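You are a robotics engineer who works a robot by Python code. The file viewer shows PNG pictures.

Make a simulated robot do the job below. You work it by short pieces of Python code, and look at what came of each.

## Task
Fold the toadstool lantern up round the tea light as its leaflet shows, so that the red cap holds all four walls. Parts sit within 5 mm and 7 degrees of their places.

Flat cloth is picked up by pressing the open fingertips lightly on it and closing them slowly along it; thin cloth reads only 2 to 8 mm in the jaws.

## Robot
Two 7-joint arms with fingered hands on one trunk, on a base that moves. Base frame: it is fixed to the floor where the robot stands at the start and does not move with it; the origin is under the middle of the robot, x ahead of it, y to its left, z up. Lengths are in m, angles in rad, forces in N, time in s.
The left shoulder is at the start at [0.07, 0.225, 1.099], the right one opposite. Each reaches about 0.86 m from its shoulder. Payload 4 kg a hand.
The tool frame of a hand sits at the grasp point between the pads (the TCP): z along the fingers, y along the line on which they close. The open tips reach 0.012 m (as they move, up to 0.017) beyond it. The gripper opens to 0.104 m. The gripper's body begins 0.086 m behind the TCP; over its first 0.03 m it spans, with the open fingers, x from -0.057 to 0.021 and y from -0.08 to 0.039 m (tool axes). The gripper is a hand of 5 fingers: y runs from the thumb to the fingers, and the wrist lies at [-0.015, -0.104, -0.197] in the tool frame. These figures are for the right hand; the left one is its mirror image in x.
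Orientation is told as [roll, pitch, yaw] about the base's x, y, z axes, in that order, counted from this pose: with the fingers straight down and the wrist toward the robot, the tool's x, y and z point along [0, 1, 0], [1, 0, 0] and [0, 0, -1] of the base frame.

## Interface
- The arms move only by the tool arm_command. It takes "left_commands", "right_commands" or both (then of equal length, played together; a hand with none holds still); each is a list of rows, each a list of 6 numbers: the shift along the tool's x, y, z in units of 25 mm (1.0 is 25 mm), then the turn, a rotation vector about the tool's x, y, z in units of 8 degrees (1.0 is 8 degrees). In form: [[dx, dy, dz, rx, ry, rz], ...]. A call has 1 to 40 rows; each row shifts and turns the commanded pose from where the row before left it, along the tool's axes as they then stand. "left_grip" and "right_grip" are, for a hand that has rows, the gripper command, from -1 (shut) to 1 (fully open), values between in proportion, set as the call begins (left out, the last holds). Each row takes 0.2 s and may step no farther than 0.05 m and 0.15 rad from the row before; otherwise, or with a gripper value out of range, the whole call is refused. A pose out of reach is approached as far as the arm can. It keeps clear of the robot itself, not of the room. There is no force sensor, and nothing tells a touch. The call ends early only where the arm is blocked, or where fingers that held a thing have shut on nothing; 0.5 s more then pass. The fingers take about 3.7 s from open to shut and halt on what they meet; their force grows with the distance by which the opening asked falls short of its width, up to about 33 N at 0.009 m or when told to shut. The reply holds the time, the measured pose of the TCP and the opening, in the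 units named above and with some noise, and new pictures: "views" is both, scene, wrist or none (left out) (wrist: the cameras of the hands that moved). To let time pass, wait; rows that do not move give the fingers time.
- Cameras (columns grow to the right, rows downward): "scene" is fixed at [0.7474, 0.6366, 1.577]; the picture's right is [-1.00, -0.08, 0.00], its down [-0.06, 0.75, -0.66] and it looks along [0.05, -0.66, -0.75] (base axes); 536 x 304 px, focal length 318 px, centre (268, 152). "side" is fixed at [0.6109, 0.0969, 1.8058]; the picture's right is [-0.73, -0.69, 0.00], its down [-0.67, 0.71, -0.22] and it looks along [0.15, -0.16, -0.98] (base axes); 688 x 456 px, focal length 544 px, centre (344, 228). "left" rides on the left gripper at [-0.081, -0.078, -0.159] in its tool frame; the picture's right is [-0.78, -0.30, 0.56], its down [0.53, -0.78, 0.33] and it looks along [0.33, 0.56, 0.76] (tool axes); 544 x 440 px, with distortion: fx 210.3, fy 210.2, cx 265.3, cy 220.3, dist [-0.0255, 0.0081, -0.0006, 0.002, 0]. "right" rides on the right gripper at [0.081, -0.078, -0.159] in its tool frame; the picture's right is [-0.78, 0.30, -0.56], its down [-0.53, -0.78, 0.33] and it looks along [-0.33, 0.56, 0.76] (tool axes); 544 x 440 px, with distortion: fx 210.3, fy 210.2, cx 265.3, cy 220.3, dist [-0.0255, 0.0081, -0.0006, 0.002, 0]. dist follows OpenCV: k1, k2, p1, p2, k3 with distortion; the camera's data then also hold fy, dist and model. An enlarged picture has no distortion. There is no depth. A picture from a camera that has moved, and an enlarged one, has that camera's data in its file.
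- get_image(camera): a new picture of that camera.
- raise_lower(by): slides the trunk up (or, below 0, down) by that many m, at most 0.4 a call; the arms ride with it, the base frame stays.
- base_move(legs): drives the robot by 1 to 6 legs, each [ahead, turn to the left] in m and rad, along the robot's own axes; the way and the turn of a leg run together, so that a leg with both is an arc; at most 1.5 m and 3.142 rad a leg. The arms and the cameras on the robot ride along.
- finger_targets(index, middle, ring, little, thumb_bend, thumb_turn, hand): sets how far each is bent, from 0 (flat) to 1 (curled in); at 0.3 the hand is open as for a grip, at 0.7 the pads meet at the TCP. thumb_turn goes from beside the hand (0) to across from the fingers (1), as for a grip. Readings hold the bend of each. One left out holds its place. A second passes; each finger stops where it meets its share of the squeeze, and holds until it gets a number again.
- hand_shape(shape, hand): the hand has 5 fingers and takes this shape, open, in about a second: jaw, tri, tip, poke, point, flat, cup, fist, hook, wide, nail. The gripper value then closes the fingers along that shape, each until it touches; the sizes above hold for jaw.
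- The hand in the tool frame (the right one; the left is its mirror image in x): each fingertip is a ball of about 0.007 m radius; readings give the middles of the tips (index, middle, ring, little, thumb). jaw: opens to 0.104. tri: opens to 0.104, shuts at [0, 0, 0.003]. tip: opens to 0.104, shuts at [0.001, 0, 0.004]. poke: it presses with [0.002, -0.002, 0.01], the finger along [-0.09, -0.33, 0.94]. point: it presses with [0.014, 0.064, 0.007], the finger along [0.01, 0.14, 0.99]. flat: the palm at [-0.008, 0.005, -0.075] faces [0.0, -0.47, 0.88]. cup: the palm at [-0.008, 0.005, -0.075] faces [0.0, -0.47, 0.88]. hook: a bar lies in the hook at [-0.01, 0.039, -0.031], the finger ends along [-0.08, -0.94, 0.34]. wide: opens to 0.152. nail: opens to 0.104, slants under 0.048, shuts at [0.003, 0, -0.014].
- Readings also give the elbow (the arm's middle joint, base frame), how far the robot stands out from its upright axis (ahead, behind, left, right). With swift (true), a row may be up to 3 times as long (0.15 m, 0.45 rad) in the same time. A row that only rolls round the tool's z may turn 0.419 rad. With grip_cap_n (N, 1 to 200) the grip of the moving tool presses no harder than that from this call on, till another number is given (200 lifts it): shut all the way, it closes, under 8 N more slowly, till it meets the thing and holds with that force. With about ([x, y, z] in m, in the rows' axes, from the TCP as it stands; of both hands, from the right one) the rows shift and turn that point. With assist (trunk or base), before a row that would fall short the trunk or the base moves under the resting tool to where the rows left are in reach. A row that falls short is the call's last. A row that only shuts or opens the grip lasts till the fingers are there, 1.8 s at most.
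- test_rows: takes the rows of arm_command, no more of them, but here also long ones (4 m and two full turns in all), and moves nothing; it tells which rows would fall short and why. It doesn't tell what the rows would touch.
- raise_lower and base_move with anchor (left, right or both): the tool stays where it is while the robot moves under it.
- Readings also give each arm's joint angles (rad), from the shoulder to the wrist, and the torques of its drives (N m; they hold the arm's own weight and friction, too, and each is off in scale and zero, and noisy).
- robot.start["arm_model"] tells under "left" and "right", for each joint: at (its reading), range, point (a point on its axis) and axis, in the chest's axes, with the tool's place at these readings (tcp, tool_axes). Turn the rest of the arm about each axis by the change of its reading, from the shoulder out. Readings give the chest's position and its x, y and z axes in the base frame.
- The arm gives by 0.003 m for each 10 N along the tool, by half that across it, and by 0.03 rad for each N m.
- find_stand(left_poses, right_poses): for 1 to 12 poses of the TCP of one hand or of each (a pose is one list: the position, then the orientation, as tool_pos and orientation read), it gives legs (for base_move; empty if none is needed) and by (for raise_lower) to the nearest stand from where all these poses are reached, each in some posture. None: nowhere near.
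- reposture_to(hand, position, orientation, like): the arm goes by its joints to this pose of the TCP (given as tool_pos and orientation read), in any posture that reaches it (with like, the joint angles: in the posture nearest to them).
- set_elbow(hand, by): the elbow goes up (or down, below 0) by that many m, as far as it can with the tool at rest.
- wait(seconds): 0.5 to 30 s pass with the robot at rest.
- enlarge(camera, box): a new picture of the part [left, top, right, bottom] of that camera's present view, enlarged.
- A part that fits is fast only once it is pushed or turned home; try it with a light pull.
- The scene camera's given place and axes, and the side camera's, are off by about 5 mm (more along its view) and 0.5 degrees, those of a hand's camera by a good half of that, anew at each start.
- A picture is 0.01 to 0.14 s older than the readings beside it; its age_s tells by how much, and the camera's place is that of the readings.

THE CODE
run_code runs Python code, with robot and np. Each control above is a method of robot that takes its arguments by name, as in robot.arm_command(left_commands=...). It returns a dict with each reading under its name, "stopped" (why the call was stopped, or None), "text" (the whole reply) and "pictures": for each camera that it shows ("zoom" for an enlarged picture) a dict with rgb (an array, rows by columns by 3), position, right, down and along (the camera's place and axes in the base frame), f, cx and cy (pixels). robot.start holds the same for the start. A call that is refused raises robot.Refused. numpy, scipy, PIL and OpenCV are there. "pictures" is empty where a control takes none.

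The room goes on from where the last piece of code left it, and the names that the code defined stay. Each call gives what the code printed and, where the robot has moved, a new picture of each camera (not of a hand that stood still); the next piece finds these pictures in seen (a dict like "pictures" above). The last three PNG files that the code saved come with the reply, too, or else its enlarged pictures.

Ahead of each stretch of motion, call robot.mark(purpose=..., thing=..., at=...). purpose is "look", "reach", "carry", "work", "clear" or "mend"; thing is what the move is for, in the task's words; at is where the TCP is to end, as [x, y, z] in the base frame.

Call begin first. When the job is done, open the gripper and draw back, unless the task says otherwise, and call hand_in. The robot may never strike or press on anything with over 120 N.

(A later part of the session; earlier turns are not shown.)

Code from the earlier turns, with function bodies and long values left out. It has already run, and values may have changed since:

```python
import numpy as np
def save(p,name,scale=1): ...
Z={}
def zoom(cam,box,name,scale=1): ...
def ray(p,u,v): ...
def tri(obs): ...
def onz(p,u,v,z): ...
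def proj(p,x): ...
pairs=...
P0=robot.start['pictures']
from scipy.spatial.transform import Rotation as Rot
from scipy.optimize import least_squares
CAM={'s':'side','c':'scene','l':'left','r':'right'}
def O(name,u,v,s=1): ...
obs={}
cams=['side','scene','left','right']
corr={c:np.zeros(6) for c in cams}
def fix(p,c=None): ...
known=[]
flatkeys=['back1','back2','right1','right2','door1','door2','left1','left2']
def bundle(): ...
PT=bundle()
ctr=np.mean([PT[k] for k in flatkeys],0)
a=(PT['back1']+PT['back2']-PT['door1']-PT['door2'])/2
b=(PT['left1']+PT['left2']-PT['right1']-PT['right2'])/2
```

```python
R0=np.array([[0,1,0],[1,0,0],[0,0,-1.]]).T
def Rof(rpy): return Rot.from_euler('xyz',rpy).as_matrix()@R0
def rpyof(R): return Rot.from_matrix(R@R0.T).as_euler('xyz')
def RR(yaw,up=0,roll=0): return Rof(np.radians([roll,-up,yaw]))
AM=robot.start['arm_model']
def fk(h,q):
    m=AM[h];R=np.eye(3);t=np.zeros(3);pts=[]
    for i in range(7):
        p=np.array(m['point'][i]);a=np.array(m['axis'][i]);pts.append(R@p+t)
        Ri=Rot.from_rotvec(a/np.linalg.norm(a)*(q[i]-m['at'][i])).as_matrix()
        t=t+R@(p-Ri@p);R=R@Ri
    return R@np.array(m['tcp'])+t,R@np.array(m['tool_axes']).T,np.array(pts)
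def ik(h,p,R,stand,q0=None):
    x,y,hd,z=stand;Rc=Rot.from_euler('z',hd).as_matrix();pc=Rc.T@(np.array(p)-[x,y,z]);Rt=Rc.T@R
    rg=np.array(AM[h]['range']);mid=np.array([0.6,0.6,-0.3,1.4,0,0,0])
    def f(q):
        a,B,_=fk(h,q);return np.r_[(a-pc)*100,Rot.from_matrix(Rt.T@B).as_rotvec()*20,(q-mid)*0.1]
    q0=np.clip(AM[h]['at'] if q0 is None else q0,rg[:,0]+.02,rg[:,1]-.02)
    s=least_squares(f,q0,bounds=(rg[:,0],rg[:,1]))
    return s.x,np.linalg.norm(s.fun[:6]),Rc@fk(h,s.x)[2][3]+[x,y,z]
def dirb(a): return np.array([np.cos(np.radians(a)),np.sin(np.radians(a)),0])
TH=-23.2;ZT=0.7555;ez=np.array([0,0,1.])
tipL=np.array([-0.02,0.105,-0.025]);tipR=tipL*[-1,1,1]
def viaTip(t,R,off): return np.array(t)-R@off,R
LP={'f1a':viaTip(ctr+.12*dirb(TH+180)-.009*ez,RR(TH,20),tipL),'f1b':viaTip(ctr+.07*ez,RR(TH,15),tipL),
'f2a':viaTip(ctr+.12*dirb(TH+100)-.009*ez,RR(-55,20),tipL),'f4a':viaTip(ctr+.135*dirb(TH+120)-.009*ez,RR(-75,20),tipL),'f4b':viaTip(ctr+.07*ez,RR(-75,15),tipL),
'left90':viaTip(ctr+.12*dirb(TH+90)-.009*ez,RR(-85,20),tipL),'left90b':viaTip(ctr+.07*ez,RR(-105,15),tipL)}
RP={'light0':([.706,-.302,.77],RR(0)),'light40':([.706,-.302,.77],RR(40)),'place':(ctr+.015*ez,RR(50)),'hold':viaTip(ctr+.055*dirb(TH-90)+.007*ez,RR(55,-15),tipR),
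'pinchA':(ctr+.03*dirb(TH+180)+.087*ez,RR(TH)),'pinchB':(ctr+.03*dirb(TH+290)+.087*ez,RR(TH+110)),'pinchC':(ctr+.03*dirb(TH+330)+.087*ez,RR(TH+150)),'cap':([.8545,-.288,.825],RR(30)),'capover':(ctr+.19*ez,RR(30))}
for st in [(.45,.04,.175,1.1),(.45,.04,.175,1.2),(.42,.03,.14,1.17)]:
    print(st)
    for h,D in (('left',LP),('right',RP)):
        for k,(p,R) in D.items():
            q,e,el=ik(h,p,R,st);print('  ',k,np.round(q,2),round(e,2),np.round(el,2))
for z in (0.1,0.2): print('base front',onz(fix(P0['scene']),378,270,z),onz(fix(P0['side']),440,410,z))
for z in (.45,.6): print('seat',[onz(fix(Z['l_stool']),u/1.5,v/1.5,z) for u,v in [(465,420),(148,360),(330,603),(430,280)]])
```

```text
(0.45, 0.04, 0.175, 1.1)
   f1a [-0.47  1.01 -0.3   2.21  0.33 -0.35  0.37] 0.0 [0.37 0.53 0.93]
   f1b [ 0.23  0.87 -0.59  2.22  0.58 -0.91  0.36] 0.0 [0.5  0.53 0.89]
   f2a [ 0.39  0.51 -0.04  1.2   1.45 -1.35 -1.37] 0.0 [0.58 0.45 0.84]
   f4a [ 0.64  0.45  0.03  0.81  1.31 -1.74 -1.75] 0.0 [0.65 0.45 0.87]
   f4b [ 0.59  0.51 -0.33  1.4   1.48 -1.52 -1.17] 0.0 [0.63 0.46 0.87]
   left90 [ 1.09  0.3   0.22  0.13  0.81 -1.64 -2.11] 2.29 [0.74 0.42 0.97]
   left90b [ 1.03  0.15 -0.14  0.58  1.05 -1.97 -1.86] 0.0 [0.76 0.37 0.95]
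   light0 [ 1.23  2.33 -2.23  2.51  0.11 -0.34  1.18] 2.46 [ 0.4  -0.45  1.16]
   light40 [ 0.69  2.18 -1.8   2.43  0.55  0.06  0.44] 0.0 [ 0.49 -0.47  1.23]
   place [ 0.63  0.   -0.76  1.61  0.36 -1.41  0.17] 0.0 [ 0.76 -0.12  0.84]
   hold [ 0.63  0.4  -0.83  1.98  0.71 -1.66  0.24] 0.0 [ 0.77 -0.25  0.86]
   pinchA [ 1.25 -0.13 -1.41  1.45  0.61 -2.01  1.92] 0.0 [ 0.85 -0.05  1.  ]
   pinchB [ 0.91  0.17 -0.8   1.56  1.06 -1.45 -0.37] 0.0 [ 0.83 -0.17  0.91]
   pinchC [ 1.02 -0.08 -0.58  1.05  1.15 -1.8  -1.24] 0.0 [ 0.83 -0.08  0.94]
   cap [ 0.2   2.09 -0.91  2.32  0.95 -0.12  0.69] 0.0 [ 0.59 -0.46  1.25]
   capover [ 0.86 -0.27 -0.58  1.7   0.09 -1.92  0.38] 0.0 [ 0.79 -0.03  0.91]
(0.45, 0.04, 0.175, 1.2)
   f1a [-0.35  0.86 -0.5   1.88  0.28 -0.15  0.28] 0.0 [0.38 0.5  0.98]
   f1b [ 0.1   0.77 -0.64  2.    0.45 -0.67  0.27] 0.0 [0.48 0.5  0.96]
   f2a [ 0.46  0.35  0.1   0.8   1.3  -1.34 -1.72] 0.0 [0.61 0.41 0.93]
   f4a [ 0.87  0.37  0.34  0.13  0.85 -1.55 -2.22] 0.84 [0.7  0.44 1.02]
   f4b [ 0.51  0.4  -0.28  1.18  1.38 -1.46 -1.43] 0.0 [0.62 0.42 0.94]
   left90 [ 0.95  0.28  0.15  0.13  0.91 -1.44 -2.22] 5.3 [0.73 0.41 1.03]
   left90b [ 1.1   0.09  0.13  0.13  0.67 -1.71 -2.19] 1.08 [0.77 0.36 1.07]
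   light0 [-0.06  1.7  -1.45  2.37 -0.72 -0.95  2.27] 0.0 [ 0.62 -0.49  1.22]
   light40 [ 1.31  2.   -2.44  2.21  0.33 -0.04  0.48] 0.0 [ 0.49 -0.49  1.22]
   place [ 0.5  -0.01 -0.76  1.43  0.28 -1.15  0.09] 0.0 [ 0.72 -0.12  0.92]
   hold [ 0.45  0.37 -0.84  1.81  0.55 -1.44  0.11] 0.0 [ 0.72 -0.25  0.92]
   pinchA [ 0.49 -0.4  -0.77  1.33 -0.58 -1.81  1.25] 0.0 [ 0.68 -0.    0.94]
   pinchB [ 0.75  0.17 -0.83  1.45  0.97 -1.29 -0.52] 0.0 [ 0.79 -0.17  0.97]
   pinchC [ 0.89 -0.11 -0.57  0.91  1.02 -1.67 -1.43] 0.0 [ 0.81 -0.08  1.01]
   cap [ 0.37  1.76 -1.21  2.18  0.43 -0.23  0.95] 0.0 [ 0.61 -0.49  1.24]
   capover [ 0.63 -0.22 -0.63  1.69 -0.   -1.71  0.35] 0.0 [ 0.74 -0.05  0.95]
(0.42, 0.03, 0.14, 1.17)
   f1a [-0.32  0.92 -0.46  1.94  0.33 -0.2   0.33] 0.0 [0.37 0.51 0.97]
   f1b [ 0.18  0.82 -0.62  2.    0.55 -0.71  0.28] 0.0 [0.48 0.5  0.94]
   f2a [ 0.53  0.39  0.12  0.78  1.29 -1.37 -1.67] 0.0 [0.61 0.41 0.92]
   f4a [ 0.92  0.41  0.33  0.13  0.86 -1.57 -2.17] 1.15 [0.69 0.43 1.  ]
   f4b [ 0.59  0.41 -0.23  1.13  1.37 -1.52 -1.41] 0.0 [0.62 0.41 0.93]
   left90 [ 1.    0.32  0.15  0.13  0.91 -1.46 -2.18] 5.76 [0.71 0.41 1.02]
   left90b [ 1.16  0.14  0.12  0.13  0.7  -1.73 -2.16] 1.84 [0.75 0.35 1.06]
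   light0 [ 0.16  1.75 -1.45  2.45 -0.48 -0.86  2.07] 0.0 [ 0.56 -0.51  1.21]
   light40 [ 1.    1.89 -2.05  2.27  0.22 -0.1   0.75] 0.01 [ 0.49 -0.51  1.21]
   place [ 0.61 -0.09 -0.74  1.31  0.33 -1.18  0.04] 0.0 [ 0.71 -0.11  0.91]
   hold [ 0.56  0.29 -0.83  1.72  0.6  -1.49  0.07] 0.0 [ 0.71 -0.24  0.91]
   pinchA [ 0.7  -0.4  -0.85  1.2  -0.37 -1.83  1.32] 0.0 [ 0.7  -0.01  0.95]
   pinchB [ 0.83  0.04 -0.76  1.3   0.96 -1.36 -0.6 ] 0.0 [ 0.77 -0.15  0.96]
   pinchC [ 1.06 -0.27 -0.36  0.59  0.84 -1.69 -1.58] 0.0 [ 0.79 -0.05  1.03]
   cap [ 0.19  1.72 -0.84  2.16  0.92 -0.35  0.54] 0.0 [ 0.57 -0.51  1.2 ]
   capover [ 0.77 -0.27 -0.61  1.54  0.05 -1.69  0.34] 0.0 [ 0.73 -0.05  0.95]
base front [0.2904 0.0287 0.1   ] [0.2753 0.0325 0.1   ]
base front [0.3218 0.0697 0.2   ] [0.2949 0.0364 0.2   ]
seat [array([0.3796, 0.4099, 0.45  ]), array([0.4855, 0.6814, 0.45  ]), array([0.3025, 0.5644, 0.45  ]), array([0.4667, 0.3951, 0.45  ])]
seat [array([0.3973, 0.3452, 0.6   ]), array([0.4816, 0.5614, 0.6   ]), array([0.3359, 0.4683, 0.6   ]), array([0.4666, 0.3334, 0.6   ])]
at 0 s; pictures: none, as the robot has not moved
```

```python
for st in [(.45,.04,.175,1.12),(.45,.04,.175,1.22),(.45,.04,.175,1.3),(.46,.02,.09,1.2)]:
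    print(st)
    for h in ('left','right'):
        q=None
        for a in (0,30,60,90,105):
            q,e,el=ik(h,ctr+.03*dirb(TH+180+a)+.087*ez,RR(TH+a),st,q);print('  ',h,a,np.round(q,2),round(e,2),np.round(el,2))
def pl(p,R): return [float(x) for x in np.r_[p,rpyof(R)]]
r=robot.find_stand(left_poses=[pl(*LP[k]) for k in ('f1a','f1b','f2a','f4b','left90b')],right_poses=[pl(*RP[k]) for k in ('light40','place','hold','pinchA','pinchB','cap','capover')])
print(r['text'])
```

```text
(0.45, 0.04, 0.175, 1.12)
   left 0 [ 0.65  0.54 -0.68  2.03  0.71 -1.48  0.32] 0.0 [0.64 0.46 0.9 ]
   left 30 [ 0.41  0.06 -0.45  2.07 -0.02 -1.83  0.4 ] 0.0 [0.62 0.31 0.83]
   left 60 [ 0.3  -0.4  -0.34  1.94 -0.75 -1.79  0.48] 0.0 [0.61 0.16 0.84]
   left 90 [ 0.45 -0.4  -0.42  1.69 -0.91 -2.01  1.02] 0.39 [0.65 0.17 0.86]
   left 105 [ 0.47 -0.4  -0.4   1.6  -0.94 -2.01  1.26] 2.83 [0.65 0.17 0.86]
   right 0 [ 1.16 -0.13 -1.37  1.43  0.5  -2.01  1.87] 0.0 [ 0.84 -0.05  0.99]
   right 30 [ 0.43 -0.4  -0.63  1.7  -0.49 -1.76  0.55] 0.0 [ 0.67 -0.01  0.85]
   right 60 [ 0.58 -0.09 -0.69  1.81  0.13 -1.67  0.33] 0.0 [ 0.74 -0.09  0.85]
   right 90 [ 0.81  0.18 -0.84  1.71  0.77 -1.43  0.03] 0.0 [ 0.81 -0.17  0.9 ]
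   right 105 [ 0.86  0.19 -0.83  1.59  0.98 -1.4  -0.28] 0.0 [ 0.82 -0.17  0.92]
(0.45, 0.04, 0.175, 1.22)
   left 0 [ 0.45  0.51 -0.69  1.9   0.56 -1.25  0.22] 0.0 [0.59 0.45 0.96]
   left 30 [ 0.22  0.08 -0.46  1.94 -0.09 -1.51  0.41] 0.0 [0.56 0.31 0.9 ]
   left 60 [ 0.14 -0.34 -0.33  1.81 -0.71 -1.53  0.62] 0.0 [0.56 0.17 0.92]
   left 90 [ 0.3  -0.4  -0.36  1.55 -0.91 -1.77  1.17] 0.0 [0.61 0.16 0.94]
   left 105 [ 0.42 -0.4  -0.37  1.38 -0.89 -1.92  1.45] 0.0 [0.64 0.16 0.95]
   right 0 [ 0.46 -0.4  -0.76  1.3  -0.59 -1.75  1.27] 0.0 [ 0.68 -0.    0.96]
   right 30 [ 0.23 -0.4  -0.57  1.58 -0.58 -1.45  0.57] 0.0 [ 0.62 -0.02  0.93]
   right 60 [ 0.4  -0.06 -0.7   1.68  0.04 -1.4   0.28] 0.0 [ 0.69 -0.11  0.92]
   right 90 [ 0.64  0.18 -0.86  1.58  0.67 -1.22 -0.09] 0.0 [ 0.77 -0.18  0.97]
   right 105 [ 0.71  0.18 -0.85  1.47  0.9  -1.23 -0.43] 0.0 [ 0.79 -0.17  0.98]
(0.45, 0.04, 0.175, 1.3)
   left 0 [ 0.35  0.46 -0.71  1.73  0.49 -1.05  0.14] 0.0 [0.57 0.43 1.02]
   left 30 [ 0.12  0.06 -0.44  1.77 -0.14 -1.25  0.41] 0.0 [0.53 0.29 0.97]
   left 60 [ 0.08 -0.3  -0.3   1.64 -0.7  -1.32  0.74] 0.0 [0.54 0.18 0.99]
   left 90 [ 0.24 -0.39 -0.32  1.37 -0.91 -1.57  1.31] 0.0 [0.59 0.16 1.01]
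   left 105 [ 0.37 -0.4  -0.31  1.2  -0.89 -1.72  1.59] 0.0 [0.63 0.16 1.03]
   right 0 [ 0.4  -0.4  -0.73  1.11 -0.64 -1.54  1.37] 0.0 [ 0.66 -0.01  1.03]
   right 30 [ 0.18 -0.37 -0.54  1.4  -0.6  -1.23  0.66] 0.0 [ 0.61 -0.03  1.  ]
   right 60 [ 0.31 -0.07 -0.68  1.51 -0.01 -1.16  0.25] 0.0 [ 0.66 -0.11  0.99]
   right 90 [ 0.55  0.14 -0.87  1.41  0.62 -1.04 -0.21] 0.0 [ 0.74 -0.17  1.03]
   right 105 [ 0.61  0.13 -0.84  1.29  0.86 -1.08 -0.59] 0.0 [ 0.76 -0.16  1.04]
(0.46, 0.02, 0.09, 1.2)
   left 0 [ 0.4   0.71 -0.63  2.03  0.64 -1.24  0.31] 0.0 [0.61 0.47 0.97]
   left 30 [ 0.18  0.2  -0.37  2.09 -0.01 -1.59  0.44] 0.0 [0.58 0.32 0.88]
   left 60 [ 0.11 -0.31 -0.22  1.98 -0.7  -1.59  0.53] 0.0 [0.57 0.15 0.89]
   left 90 [ 0.25 -0.4  -0.24  1.74 -0.98 -1.78  1.03] 0.0 [0.61 0.13 0.91]
   left 105 [ 0.35 -0.4  -0.23  1.59 -1.01 -1.92  1.29] 0.0 [0.64 0.13 0.92]
   right 0 [ 0.7  -0.4  -1.07  1.18 -0.23 -1.84  1.49] 0.0 [ 0.73 -0.04  0.98]
   right 30 [ 0.36 -0.4  -0.76  1.49 -0.48 -1.53  0.7 ] 0.0 [ 0.65 -0.05  0.93]
   right 60 [ 0.44 -0.2  -0.76  1.6   0.01 -1.43  0.27] 0.0 [ 0.69 -0.11  0.92]
   right 90 [ 0.69  0.02 -0.89  1.51  0.63 -1.27 -0.1 ] 0.0 [ 0.77 -0.17  0.95]
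   right 105 [ 0.75  0.02 -0.88  1.39  0.86 -1.27 -0.43] 0.0 [ 0.78 -0.17  0.97]
legs: [[0.0, 0.166], [0.4562, 0.0], [0.0, -0.166]]
by: 0.0
at 0 s; pictures: scene, side
```

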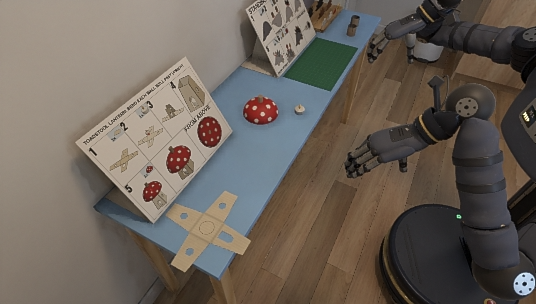

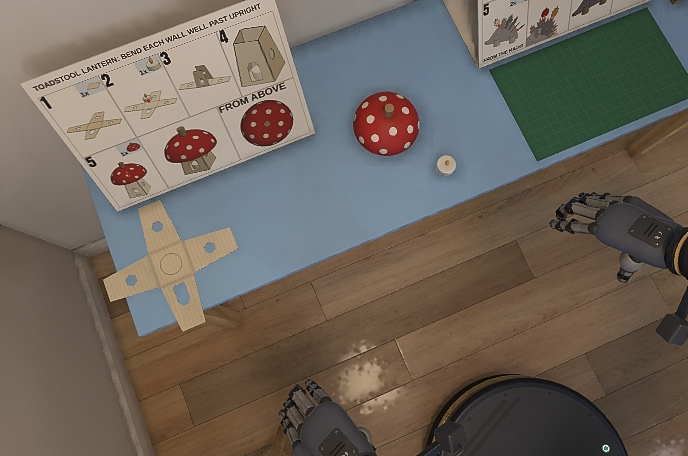

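```python
from scipy.interpolate import PchipInterpolator
from scipy.spatial.transform import Slerp
last=dict(robot.start);CMD={}
def meas(h,r=None):
    r=last if r is None else r
    return np.array(r[h+'_tool_pos']),Rof(r[h+'_orientation'])
def sync():
    for h in('left','right'): CMD[h]=meas(h)
sync()
def upd(r):
    for k,v in r.items(): last[k]=v
    return r
def tips(h):
    p,R=meas(h);return p+np.array(last[h+'_fingertips'])@R.T
def path(h,wps,v=0.035,w=0.11,n=None,ease=True,start=None):
    W=[CMD[h] if start is None else start]+[(np.array(p,float),R) for p,R in wps]
    d=[max(np.linalg.norm(b[0]-a[0])/v,Rot.from_matrix(a[1].T@b[1]).magnitude()/w,1e-3) for a,b in zip(W,W[1:])]
    s=np.r_[0,np.cumsum(d)]
    if n is None: n=max(2,int(np.ceil(s[-1]*(1.25 if ease else 1))))
    t=np.arange(1,n+1)/n
    if ease: t=0.5*t+0.5*(3*t*t-2*t**3)
    t=np.clip(t*s[-1],0,s[-1])
    P=PchipInterpolator(s,np.array([a[0] for a in W]))(t);Q=Slerp(s,Rot.from_matrix([a[1] for a in W]))(t).as_matrix()
    return list(zip(P,Q))
def rows(h,poses):
    p,R=CMD[h];out=[]
    for q,Q in poses:
        out.append([float(x) for x in np.r_[R.T@(q-p)/0.025,Rot.from_matrix(R.T@Q).as_rotvec()/np.radians(8)]]);p,R=q,Q
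    return out
def pad(L,Rr):
    D={h:list(x) for h,x in(('left',L),('right',Rr)) if x}
    n=max(len(x) for x in D.values())
    return {h:x+[x[-1]]*(n-len(x)) for h,x in D.items()}
def test(L=None,Rr=None):
    r=robot.test_rows(**{h+'_commands':rows(h,x) for h,x in pad(L,Rr).items()});print(r['text']);return r
def rep(h):
    p,R=meas(h)
    print(h,p,np.degrees(rpyof(R)).round(1),'err mm',((p-CMD[h][0])*1000).round(1),'deg',np.degrees(Rot.from_matrix(R@CMD[h][1].T).as_rotvec()).round(1),'w',last[h+'_grip_width'],'\n  q',last[h+'_joint angles'],'tq',last[h+'_joint torques'],'el',last[h+'_elbow'],'\n  bend',last[h+'_bend'],'tips',last[h+'_fingertips'])
def go(L=None,Rr=None,lg=None,rg=None,**kw):
    D=pad(L,Rr);a={h+'_commands':rows(h,x) for h,x in D.items()}
    if lg is not None:a['left_grip']=float(lg/0.052-1)
    if rg is not None:a['right_grip']=float(rg/0.052-1)
    r=upd(robot.arm_command(**a,**kw))
    for h,x in D.items(): CMD[h]=x[-1];rep(h)
    if r['stopped']:
        print('STOPPED',r['stopped'])
        for h in D: CMD[h]=meas(h)
        raise RuntimeError('stopped')
    return r
pa=path('right',[([.703,-.302,.825],RR(15))])
test(Rr=pa)
robot.mark(purpose='reach',thing='tea light',at=[.706,-.302,.776])
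upd(robot.hand_shape(shape='tri',hand='right'))
go(Rr=pa,rg=0.066)
```

```text
every row is in reach
right fingertips at the last pose, as now bent (base frame): [[0.758, -0.282, 0.821], [0.763, -0.299, 0.82], [0.767, -0.315, 0.824], [0.769, -0.33, 0.843], [0.646, -0.318, 0.822]]
right [ 0.7024 -0.3051  0.8235] [ 0.1  0.2 14.8] err mm [-0.6 -3.1 -1.5] deg [-0.   0.2 -0.2] w 0.0652 
  q [1.016, 0.654, -0.757, 1.178, 0.977, -1.14, 0.023] tq [17.58, 4.16, 6.35, 3.94, -0.16, 0.86, 0.03] el [0.3063, -0.416, 0.9681] 
  bend [0.45, 0.45, 0.95, 0.96, 0.45, 0.99] tips [[0.0081, 0.0396, 0.004], [-0.0084, 0.0398, 0.0041], [-0.0249, -0.0077, -0.0563], [-0.0363, -0.008, -0.062], [0.0, -0.0405, 0.003]]
at 4 s; pictures: scene, right, side
```

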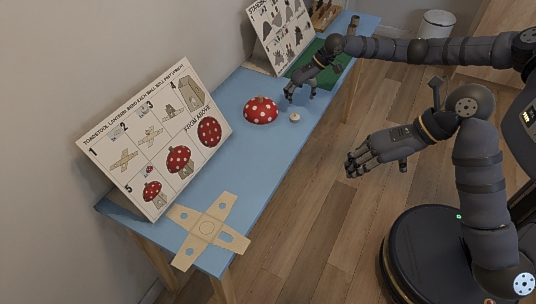

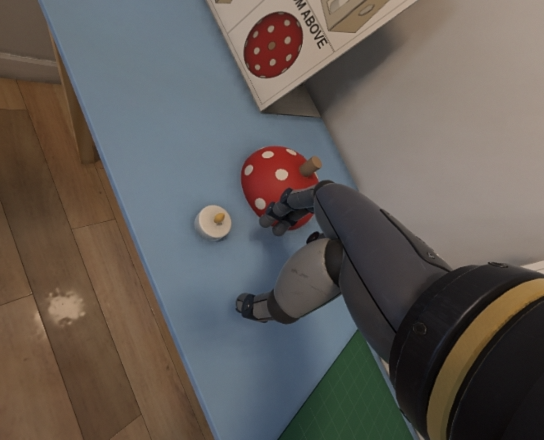

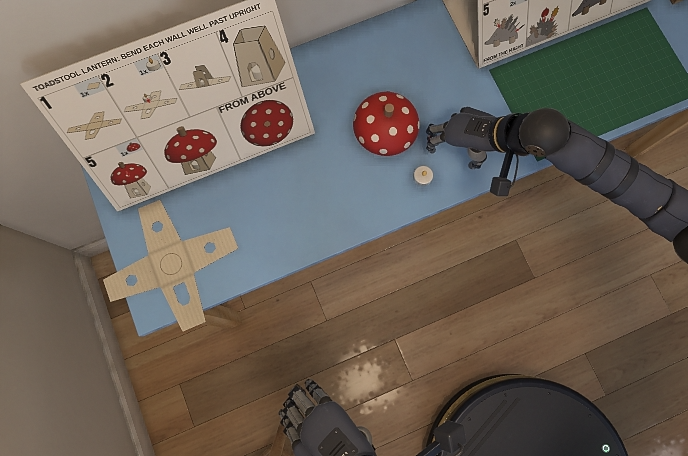

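```python
def zoom(cam,box,name,scale=1):
    r=robot.enlarge(camera=cam,box=[int(b) for b in box]); p=r['pictures']['zoom']; p['cam']=cam; Z[name]=p; save(p,name+'.png',scale); return p
zoom('side',[385,110,505,190],'s2',1.5)
zoom('scene',[260,75,340,127],'c2',2)
zoom('right',[185,135,330,250],'r2',2)
```

```text
at 4 s; pictures: s2.png, c2.png, r2.png
```

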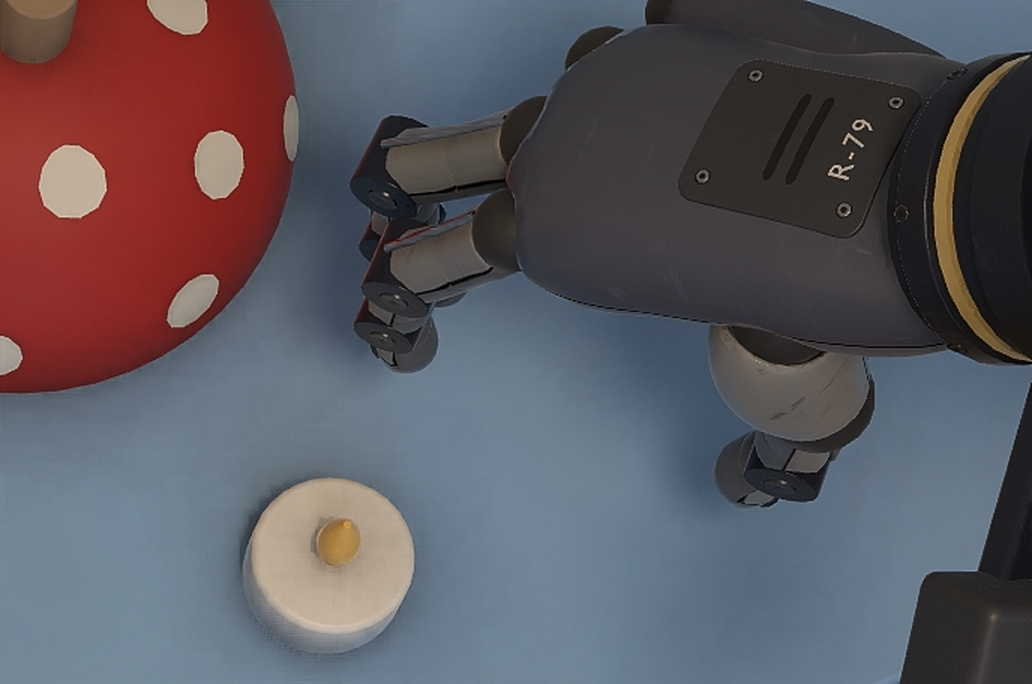

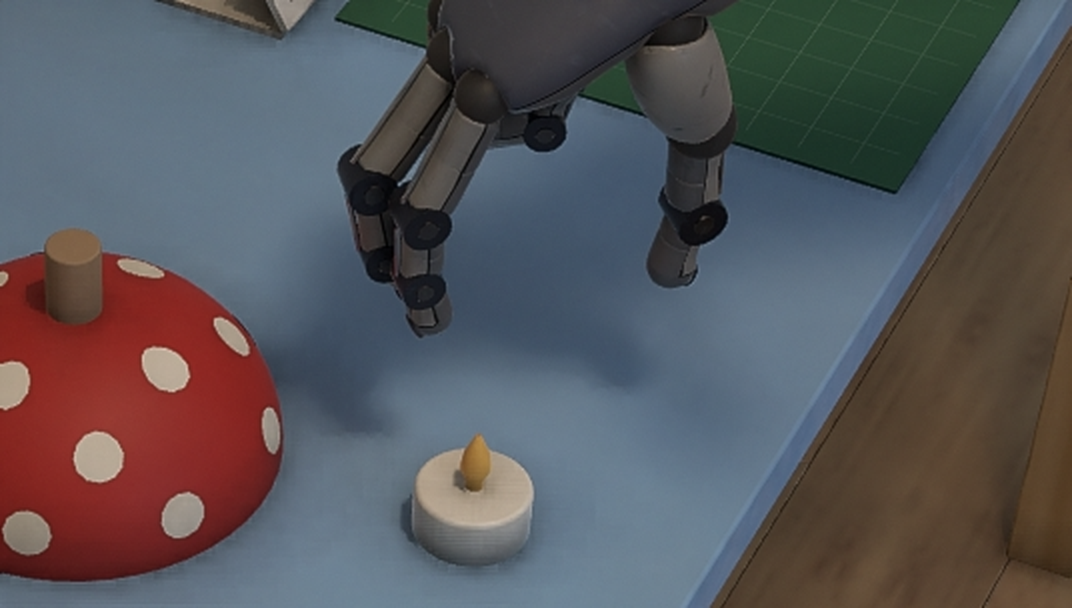

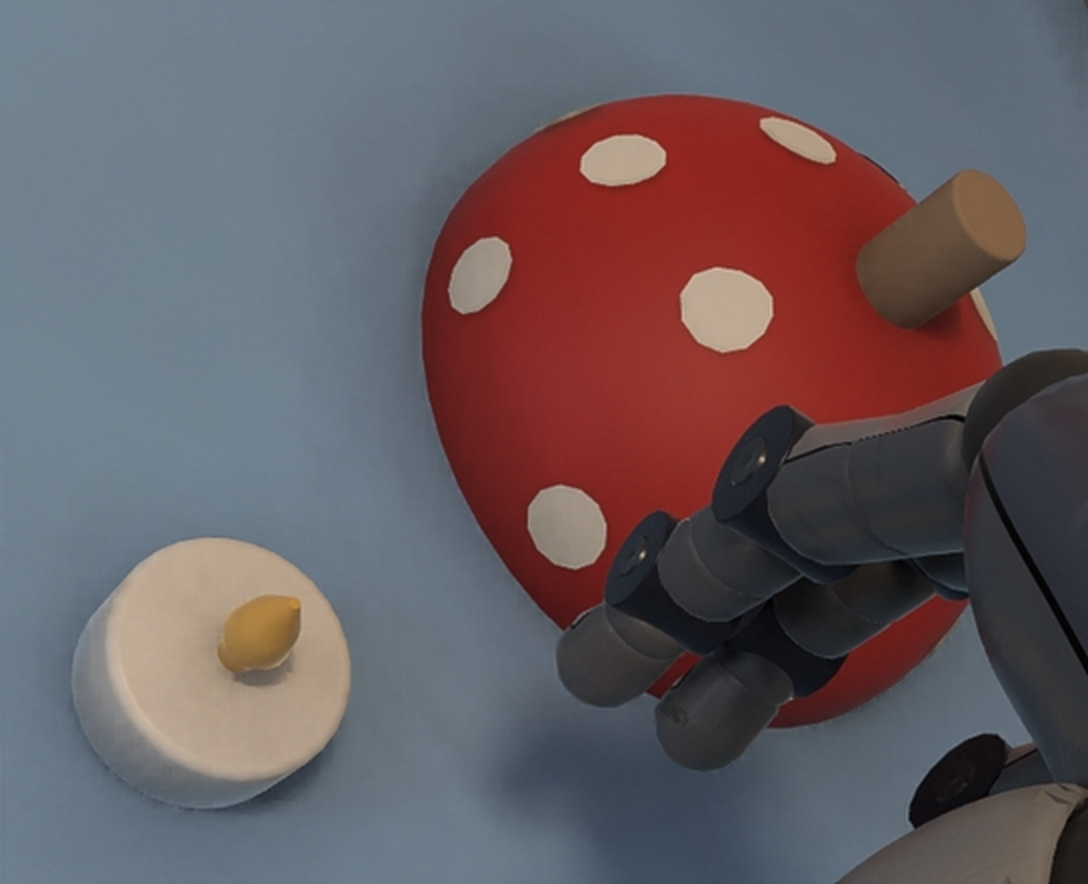

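```python
T=tips('right');print(T)
known+= [O('s2',408,345,1.5)+(T[0],.0015),O('s2',745,474,1.5)+(T[4],.0015),O('c2',431,314,2)+(T[0],.0015),O('c2',670,264,2)+(T[4],.0015),O('r2',607,656,2)+(T[0],.001),O('r2',704,720,2)+(T[1],.001)]
obs['flame2']=[O('s2',346,524,1.5),O('c2',479,437,2),O('r2',296,601,2)]
obs['ltop2']=[O('s2',333,554,1.5),O('c2',474,488,2),O('r2',231,660,2)]
obs['knob'].append(O('r2',989,216,2));obs['spF'].append(O('r2',727,309,2));obs['spFL'].append(O('r2',623,160,2));obs['spO1'].append(O('r2',480,275,2));obs['spO2'].append(O('r2',567,527,2));obs['spL'].append(O('r2',798,140,2))
PT=bundle()
for c in cams: print(c,corr[c])
for k in PT: print(k,PT[k])
for p,u,v,X,s in known: print(p['cam'],proj(fix(p),X)-[u,v])
ctr=np.mean([PT[k] for k in flatkeys],0);print(ctr)
r=robot.get_image(camera='right');print(r['text'],r.keys())
ps=[robot.get_image(camera='right')['pictures']['right']['position'] for i in range(6)];print(np.array(ps))
p,R=meas('right');print(p+R@[0.081,-0.078,-0.159])
```

```text
[[ 0.7386 -0.2871  0.8193]
 [ 0.743  -0.303   0.8192]
 [ 0.7016 -0.3311  0.8798]
 [ 0.7042 -0.3422  0.8855]
 [ 0.6632 -0.3155  0.8207]]
chi2 32.443589292274545 n 109 sd first pt [0.0021 0.0014 0.0017]
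side [ 0.0009  0.0025  0.003  -0.0038  0.0018 -0.0002]
scene [-0.0028 -0.0013  0.0095  0.0003 -0.0026  0.001 ]
left [-0.0013 -0.0008 -0.0077  0.001  -0.0004 -0.002 ]
right [-0.0008  0.0028  0.0016  0.0058  0.004  -0.0002]
back1 [1.0855 0.181  0.7625]
back2 [1.0674 0.1396 0.7625]
right1 [0.9272 0.0831 0.7624]
right2 [0.8858 0.1011 0.7622]
door1 [0.8296 0.2411 0.762 ]
door2 [0.8474 0.2831 0.7623]
left1 [0.9877 0.339  0.7624]
left2 [1.0295 0.3215 0.7624]
knob [ 0.8512 -0.2867  0.8391]
flame [ 0.7038 -0.301   0.7983]
spF [ 0.8209 -0.268   0.8075]
spFL [ 0.8394 -0.2368  0.7972]
spL [ 0.8698 -0.2561  0.8077]
spO1 [ 0.8129 -0.2344  0.7768]
spO2 [ 0.7873 -0.2768  0.7765]
leafTL [1.2414 0.1493 1.0335]
leafBL [1.1092 0.2123 0.767 ]
flame2 [ 0.7221 -0.2527  0.7992]
ltop2 [ 0.7218 -0.253   0.7767]
side [-0.7484 -3.1749]
side [ 1.6444 -1.7209]
scene [-0.1157 -0.7684]
scene [ 0.2929 -0.3362]
right [0.5815 1.5536]
right [-2.2233  0.6953]
[0.9575 0.2112 0.7623]
taken dict_keys(['stopped', 'text', 'taken', 'pictures'])
[[ 0.6066 -0.2465  0.9845]
 [ 0.6066 -0.2465  0.9845]
 [ 0.6066 -0.2465  0.9845]
 [ 0.6066 -0.2465  0.9845]
 [ 0.6066 -0.2465  0.9845]
 [ 0.6066 -0.2465  0.9845]]
[ 0.6069 -0.2468  0.9829]
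at 4 s; pictures: none, as the robot has not moved
```

```python
import re,json
def icmd(h):
    t=robot.test_rows(**{h+'_commands':[[0,0,0,0,0,0]]})['text']
    T=np.array(json.loads(re.search(r'(\[\[.*\]\])',t).group(1)))
    return (T-np.array(last[h+'_fingertips'])@CMD[h][1].T).mean(0)
print(icmd('right'),CMD['right'][0],icmd('left'),CMD['left'][0])
ZT=0.7612
robot.mark(purpose='reach',thing='tea light',at=[.722,-.253,.777])
go(Rr=path('right',[([.720,-.257,.815],RR(18)),([.722,-.2525,.777],RR(18))],v=0.02))
zoom('scene',[260,80,340,132],'c3',2)
zoom('right',[185,185,330,335],'r3',2)
print(icmd('right'))
```

```text
[ 0.7033 -0.3029  0.824 ] [ 0.703 -0.302  0.825] [0.5468 0.1732 1.024 ] [0.5477 0.1732 1.0243]
right [ 0.7232 -0.2521  0.7767] [ 0.1  0.1 17.8] err mm [ 1.2  0.4 -0.3] deg [ 0.   0.1 -0.2] w 0.0652 
  q [1.005, 0.51, -0.794, 1.035, 0.927, -1.037, -0.021] tq [18.45, 2.95, 5.83, 4.03, -0.13, 0.86, -0.04] el [0.3287, -0.3716, 0.9546] 
  bend [0.45, 0.45, 0.95, 0.96, 0.45, 0.99] tips [[0.0081, 0.0396, 0.004], [-0.0084, 0.0398, 0.0041], [-0.0249, -0.0077, -0.0563], [-0.0363, -0.008, -0.062], [0.0, -0.0405, 0.003]]
[ 0.7224 -0.2535  0.776 ]
at 6 s; pictures: scene, right, side, c3.png, r3.png
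```

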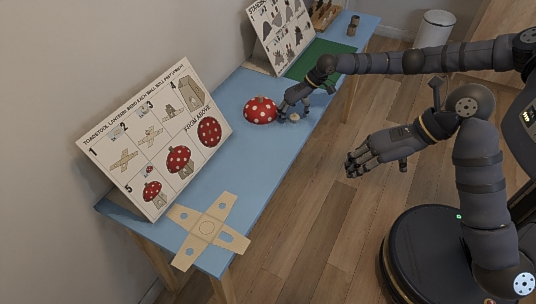

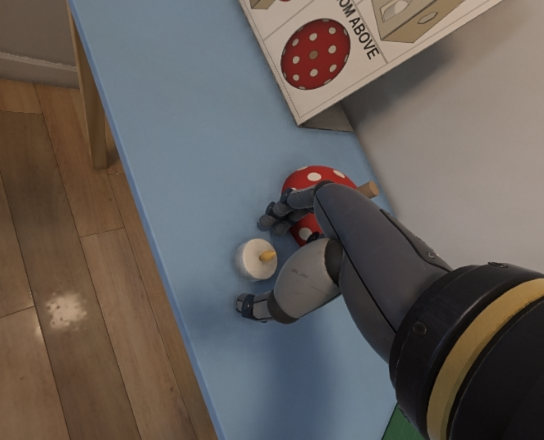

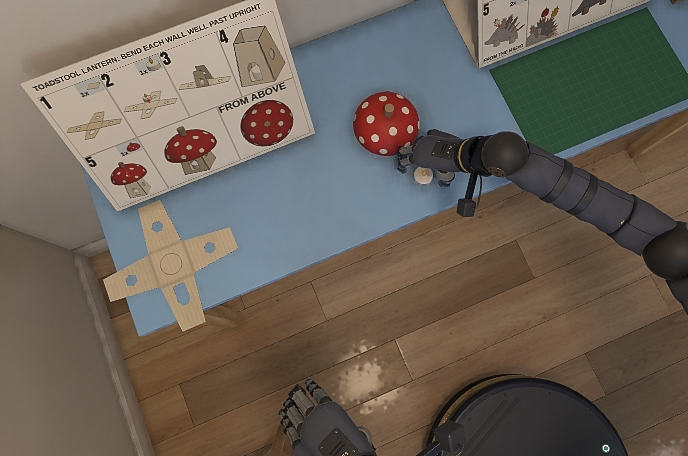

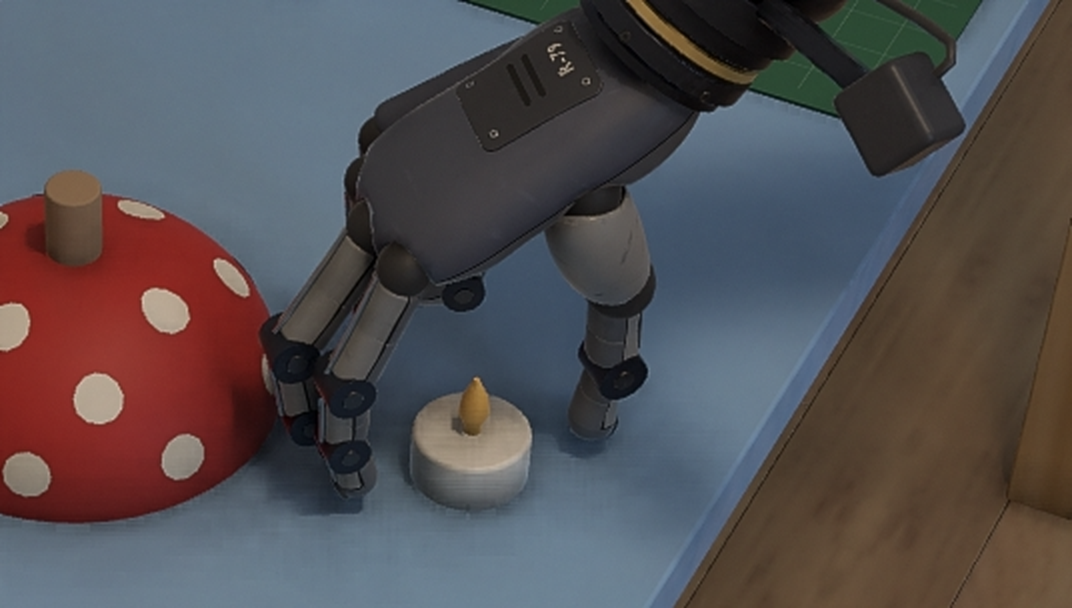

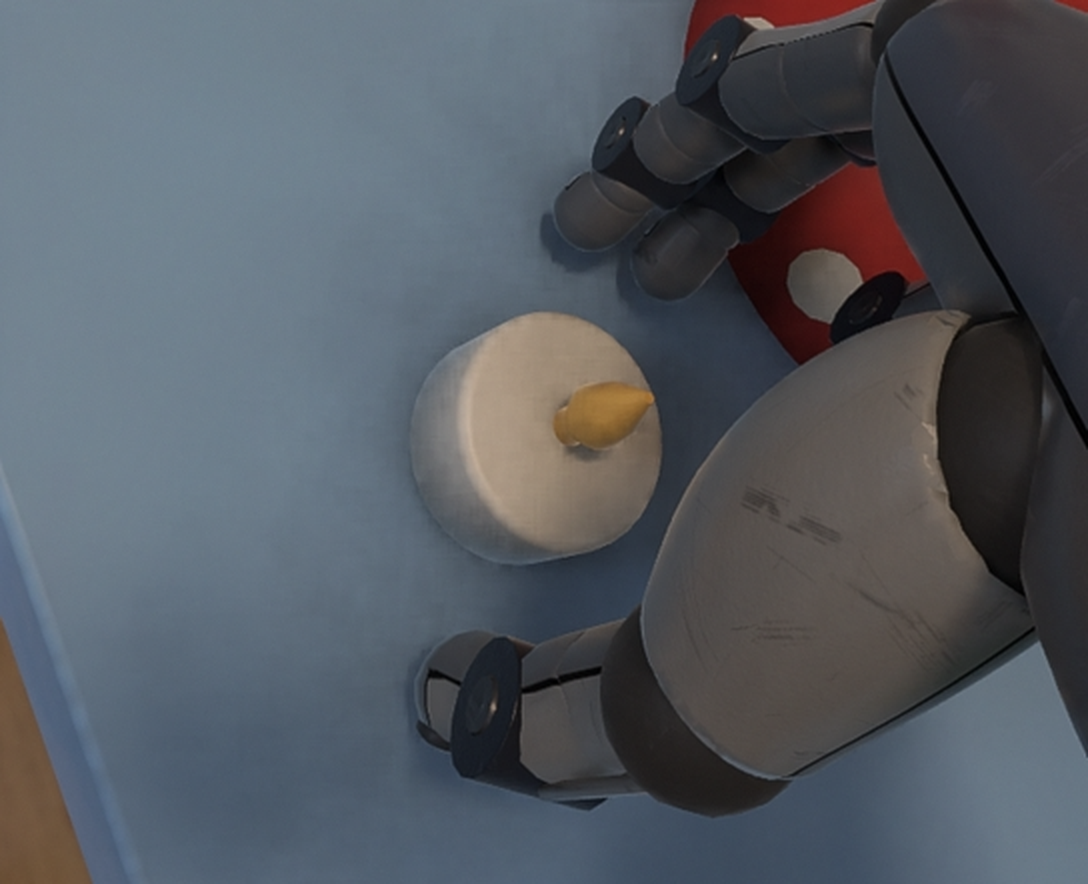

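```python
MO={'right':np.array([0.081,-0.078,-0.159]),'left':np.array([-0.081,-0.078,-0.159])}
for h in('left','right'): CMD[h]=(icmd(h),CMD[h][1])
print(Z['r3']['position'],CMD['right'][0]+CMD['right'][1]@MO['right'])
p2=np.array([0.7030,-0.3035,0.8241]);R2=RR(14.9)
Z['r2']['position']=p2+R2@MO['right']
T=p2+np.array(last['right_fingertips'])@R2.T
known[:]= [O('s2',408,345,1.5)+(T[0],.001),O('s2',745,474,1.5)+(T[4],.001),O('c2',431,314,2)+(T[0],.001),O('c2',670,264,2)+(T[4],.001),O('r2',607,656,2)+(T[0],.001),O('r2',704,720,2)+(T[1],.001)]
p3=0.75*CMD['right'][0]+0.25*meas('right')[0];R3=RR(17.9)
Z['r3']['position']=p3+R3@MO['right']
T=p3+np.array(last['right_fingertips'])@R3.T
known+=[O('c3',354,476,2)+(T[0],.001),O('c3',592,417,2)+(T[4],.001),O('r3',594,210,2)+(T[0],.001),O('r3',671,260,2)+(T[1],.001)]
obs['flame2'].append(O('r3',650,398,2));obs['ltop2'].append(O('r3',564,433,2))
PT=bundle()
for c in cams: print(c,corr[c])
for k in ('flame2','ltop2','knob'): print(k,PT[k])
for p,u,v,X,s in known: print(p['cam'],proj(fix(p),X)-[u,v])
ctr=np.mean([PT[k] for k in flatkeys],0);print(ctr, R3.T@(PT['ltop2']-p3))
```

```text
[ 0.6222 -0.1995  0.9373] [ 0.6232 -0.2006  0.935 ]
chi2 53.667902723252865 n 121 sd first pt [0.0017 0.0012 0.0015]
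side [ 0.0003  0.0017  0.0061 -0.0055  0.0026 -0.0047]
scene [-0.0023 -0.0008  0.0123  0.     -0.0022 -0.0044]
left [-0.0008 -0.0006 -0.0069 -0.0017  0.0004 -0.0045]
right [ 0.0007  0.002   0.0033  0.0062  0.0006 -0.0047]
flame2 [ 0.7221 -0.2518  0.7993]
ltop2 [ 0.7217 -0.2521  0.777 ]
knob [ 0.8511 -0.285   0.8384]
side [-2.2557 -3.8727]
side [ 0.4282 -0.9   ]
scene [-0.8127 -1.2407]
scene [0.0965 0.0662]
right [1.9301 0.5216]
right [-0.2389  0.303 ]
scene [ 1.0931 -0.0848]
scene [0.2123 0.1823]
right [-1.4754  0.6595]
right [-3.7473  0.386 ]
[0.9548 0.2117 0.7618] [ 0.0013 -0.0005 -0.0008]
at 6 s; pictures: scene, side
```

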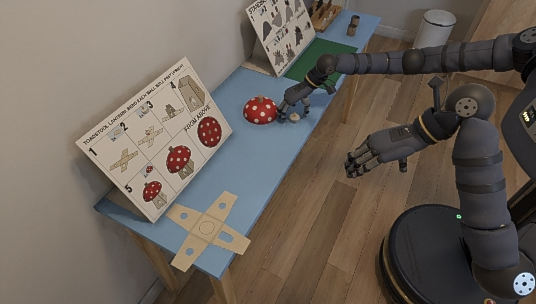

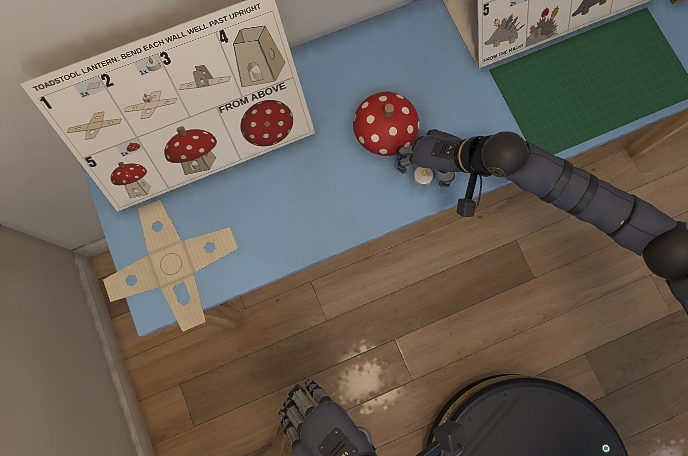

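```python
go(Rr=[CMD['right']]*2,rg=0.0,grip_cap_n=10)
if 0.030<last['right_grip_width']<0.041:
    robot.mark(purpose='carry',thing='tea light',at=[.955,.212,.777])
    p,R=CMD['right']
    pa=path('right',[(p+[0,0,0.04],R),([.64,-.17,.865],RR(25)),([.50,-.02,.88],RR(35))])
    test(Rr=pa)
    go(Rr=pa)
    zoom('right',[185,185,330,335],'r4',2)
```

```text
right [ 0.7232 -0.2521  0.7765] [ 0.1  0.1 17.8] err mm [0.8 1.4 0.5] deg [ 0.   0.1 -0.2] w 0.0292 
  q [1.005, 0.51, -0.794, 1.035, 0.925, -1.035, -0.021] tq [19.03, 3.05, 5.81, 4.25, -0.04, 0.75, -0.04] el [0.3287, -0.3716, 0.9546] 
  bend [0.6, 0.6, 1.0, 1.0, 0.57, 1.0] tips [[0.0097, 0.0211, 0.0045], [-0.0088, 0.0201, 0.0037], [-0.0248, -0.0068, -0.0614], [-0.0357, -0.0064, -0.0677], [0.0008, -0.0246, 0.0033]]
at 8 s; pictures: scene, right, side
```

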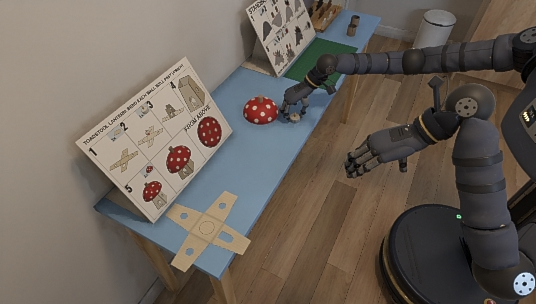

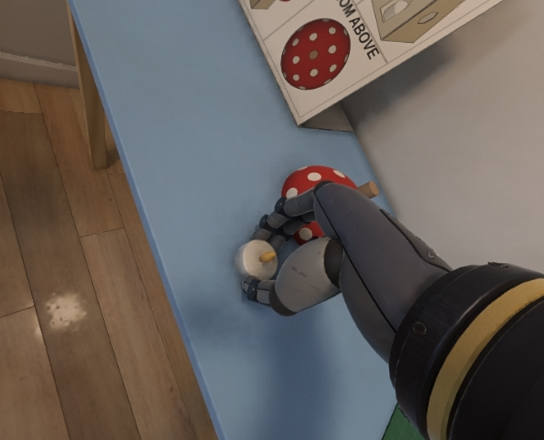

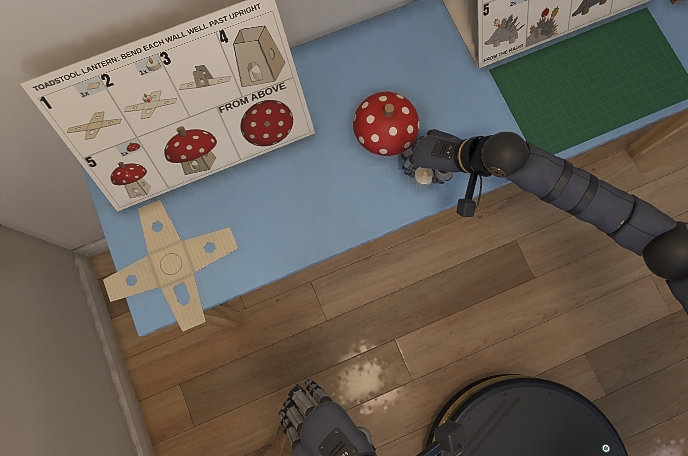

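```python
zoom('right',[185,185,330,335],'r4a',1)
robot.mark(purpose='carry',thing='tea light',at=[.955,.212,.777])
p,R=CMD['right']
pa=path('right',[(p+[0,0,0.04],R),([.64,-.17,.865],RR(25)),([.50,-.02,.88],RR(35))])
r=test(Rr=pa)
if 'every row is in reach' in r['text']:
    go(Rr=pa)
    zoom('right',[185,185,330,335],'r4',1)
```

```text
every row is in reach
right fingertips at the last pose, as now bent (base frame): [[0.511, -0.001, 0.876], [0.522, -0.016, 0.876], [0.509, -0.044, 0.942], [0.515, -0.053, 0.948], [0.48, -0.034, 0.878]]
right [ 0.4992 -0.0192  0.8808] [-0.2  0.1 35.1] err mm [-0.8  0.8  0.8] deg [-0.3 -0.   0.1] w 0.0292 
  q [0.976, 0.445, -0.953, 2.011, 0.785, -1.539, 0.59] tq [14.51, 0.42, 7.04, 2.24, -0.39, 0.75, -0.09] el [0.3284, -0.3504, 0.9388] 
  bend [0.6, 0.6, 1.0, 1.0, 0.57, 1.0] tips [[0.0097, 0.0211, 0.0045], [-0.0088, 0.0201, 0.0037], [-0.0245, -0.0038, -0.0657], [-0.0376, -0.0045, -0.0706], [0.0008, -0.0246, 0.0033]]
at 11 s; pictures: scene, right, side, r4a.png, r4.png
```

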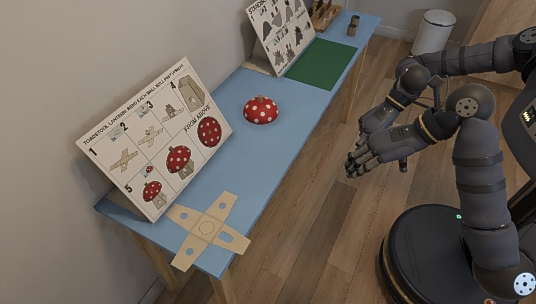

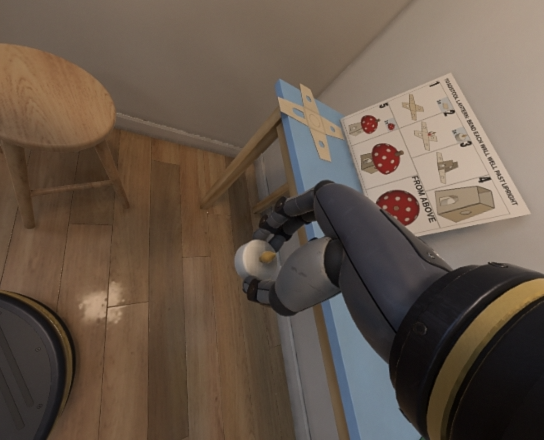

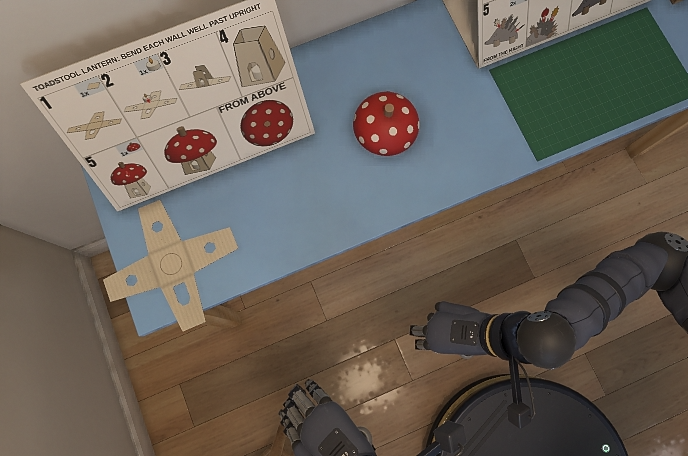

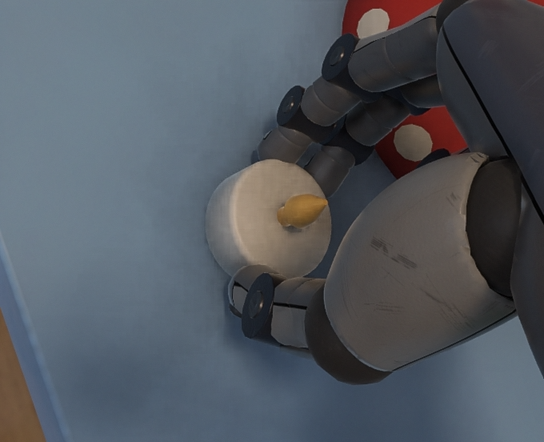

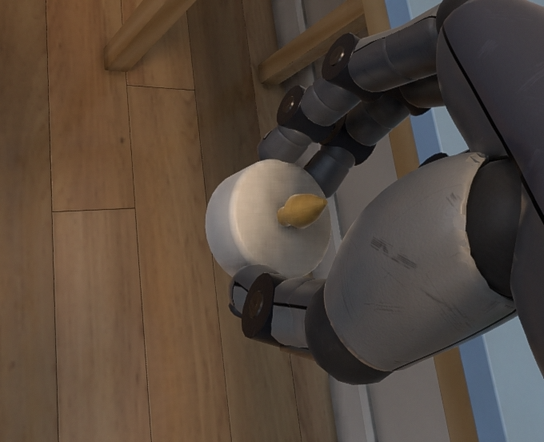

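```python
import cv2
def und(p,u,v):
    K=np.array([[p['f'],0,p['cx']],[0,p['fy'],p['cy']],[0,0,1]])
    return cv2.undistortPoints(np.array([[[u,v]]],float),K,np.array(p['dist']),P=K)[0,0]
p=dict(seen['right']);p['cam']='right';q=fix(p)
F=[onz(q,*und(p,*uv),0) for uv in [(30,225),(127,206),(205,207)]]
arc=[np.array([2.58*np.sin(a),2.58*(1-np.cos(a)),0]) for a in np.linspace(0,.175,20)]
cl=[min(np.linalg.norm(f-a) for a in arc) for f in F];print(F,cl)
if min(cl)>0.335:
    r=upd(robot.base_move(legs=[[0.452,0.175]]));print(r['text'])
```

```text
[array([0.2798, 0.4093, 0.    ]), array([0.588 , 0.3898, 0.    ]), array([0.9336, 0.2752, 0.    ])] [np.float64(0.3913824633449456), np.float64(0.3769169435074596), np.float64(0.5387770532676209)]
time: 14.3
left_tool_pos: [0.954, 0.2909, 1.0242]
left_orientation: [0.0, 0.001, 0.157]
left_grip_width: 0.104
left_shape: jaw
left_bend: [0.3, 0.3, 0.3, 0.3, 0.3, 0.97]
left_fingertips: [[-0.0055, 0.0577, 0.0025], [0.0108, 0.0589, 0.004], [0.0275, 0.0605, 0.0001], [0.0424, 0.057, -0.0188], [0.0, -0.0584, 0.002]]
left_joint angles: [1.161, 0.524, -0.6, 1.944, 0.782, -2.009, 0.782]
left_joint torques: [12.55, 1.21, 5.6, 1.35, -0.66, 0.31, 0.03]
left_elbow: [0.7216, 0.4639, 0.9989]
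right_tool_pos: [0.9372, 0.0952, 0.8803]
right_orientation: [-0.001, 0.003, 0.77]
right_grip_width: 0.0292
right_shape: tri
right_bend: [0.6, 0.6, 1.0, 1.0, 0.57, 1.0]
right_fingertips: [[0.0097, 0.0211, 0.0045], [-0.0088, 0.0201, 0.0037], [-0.0245, -0.0038, -0.0657], [-0.0376, -0.0045, -0.0706], [0.0008, -0.0246, 0.0033]]
right_joint angles: [0.976, 0.443, -0.953, 2.011, 0.787, -1.539, 0.59]
right_joint torques: [14.35, 0.97, 6.65, 2.63, -0.57, 0.69, 0.0]
right_elbow: [0.8225, -0.2619, 0.939]
trunk travel left (down, up): [-0.595, 0.345]
robot x, y, heading: [0.4412, 0.035, 0.16]
stands out: [0.622, 0.27, 0.457, 0.427]
chest position: [0.4405, 0.0352, 1.1007]
chest axes: [[0.9876, 0.1568, 0.0011], [-0.1568, 0.9876, 0.0001], [-0.0011, -0.0003, 1.0]]
at 14 s; pictures: scene, right, left, side
```

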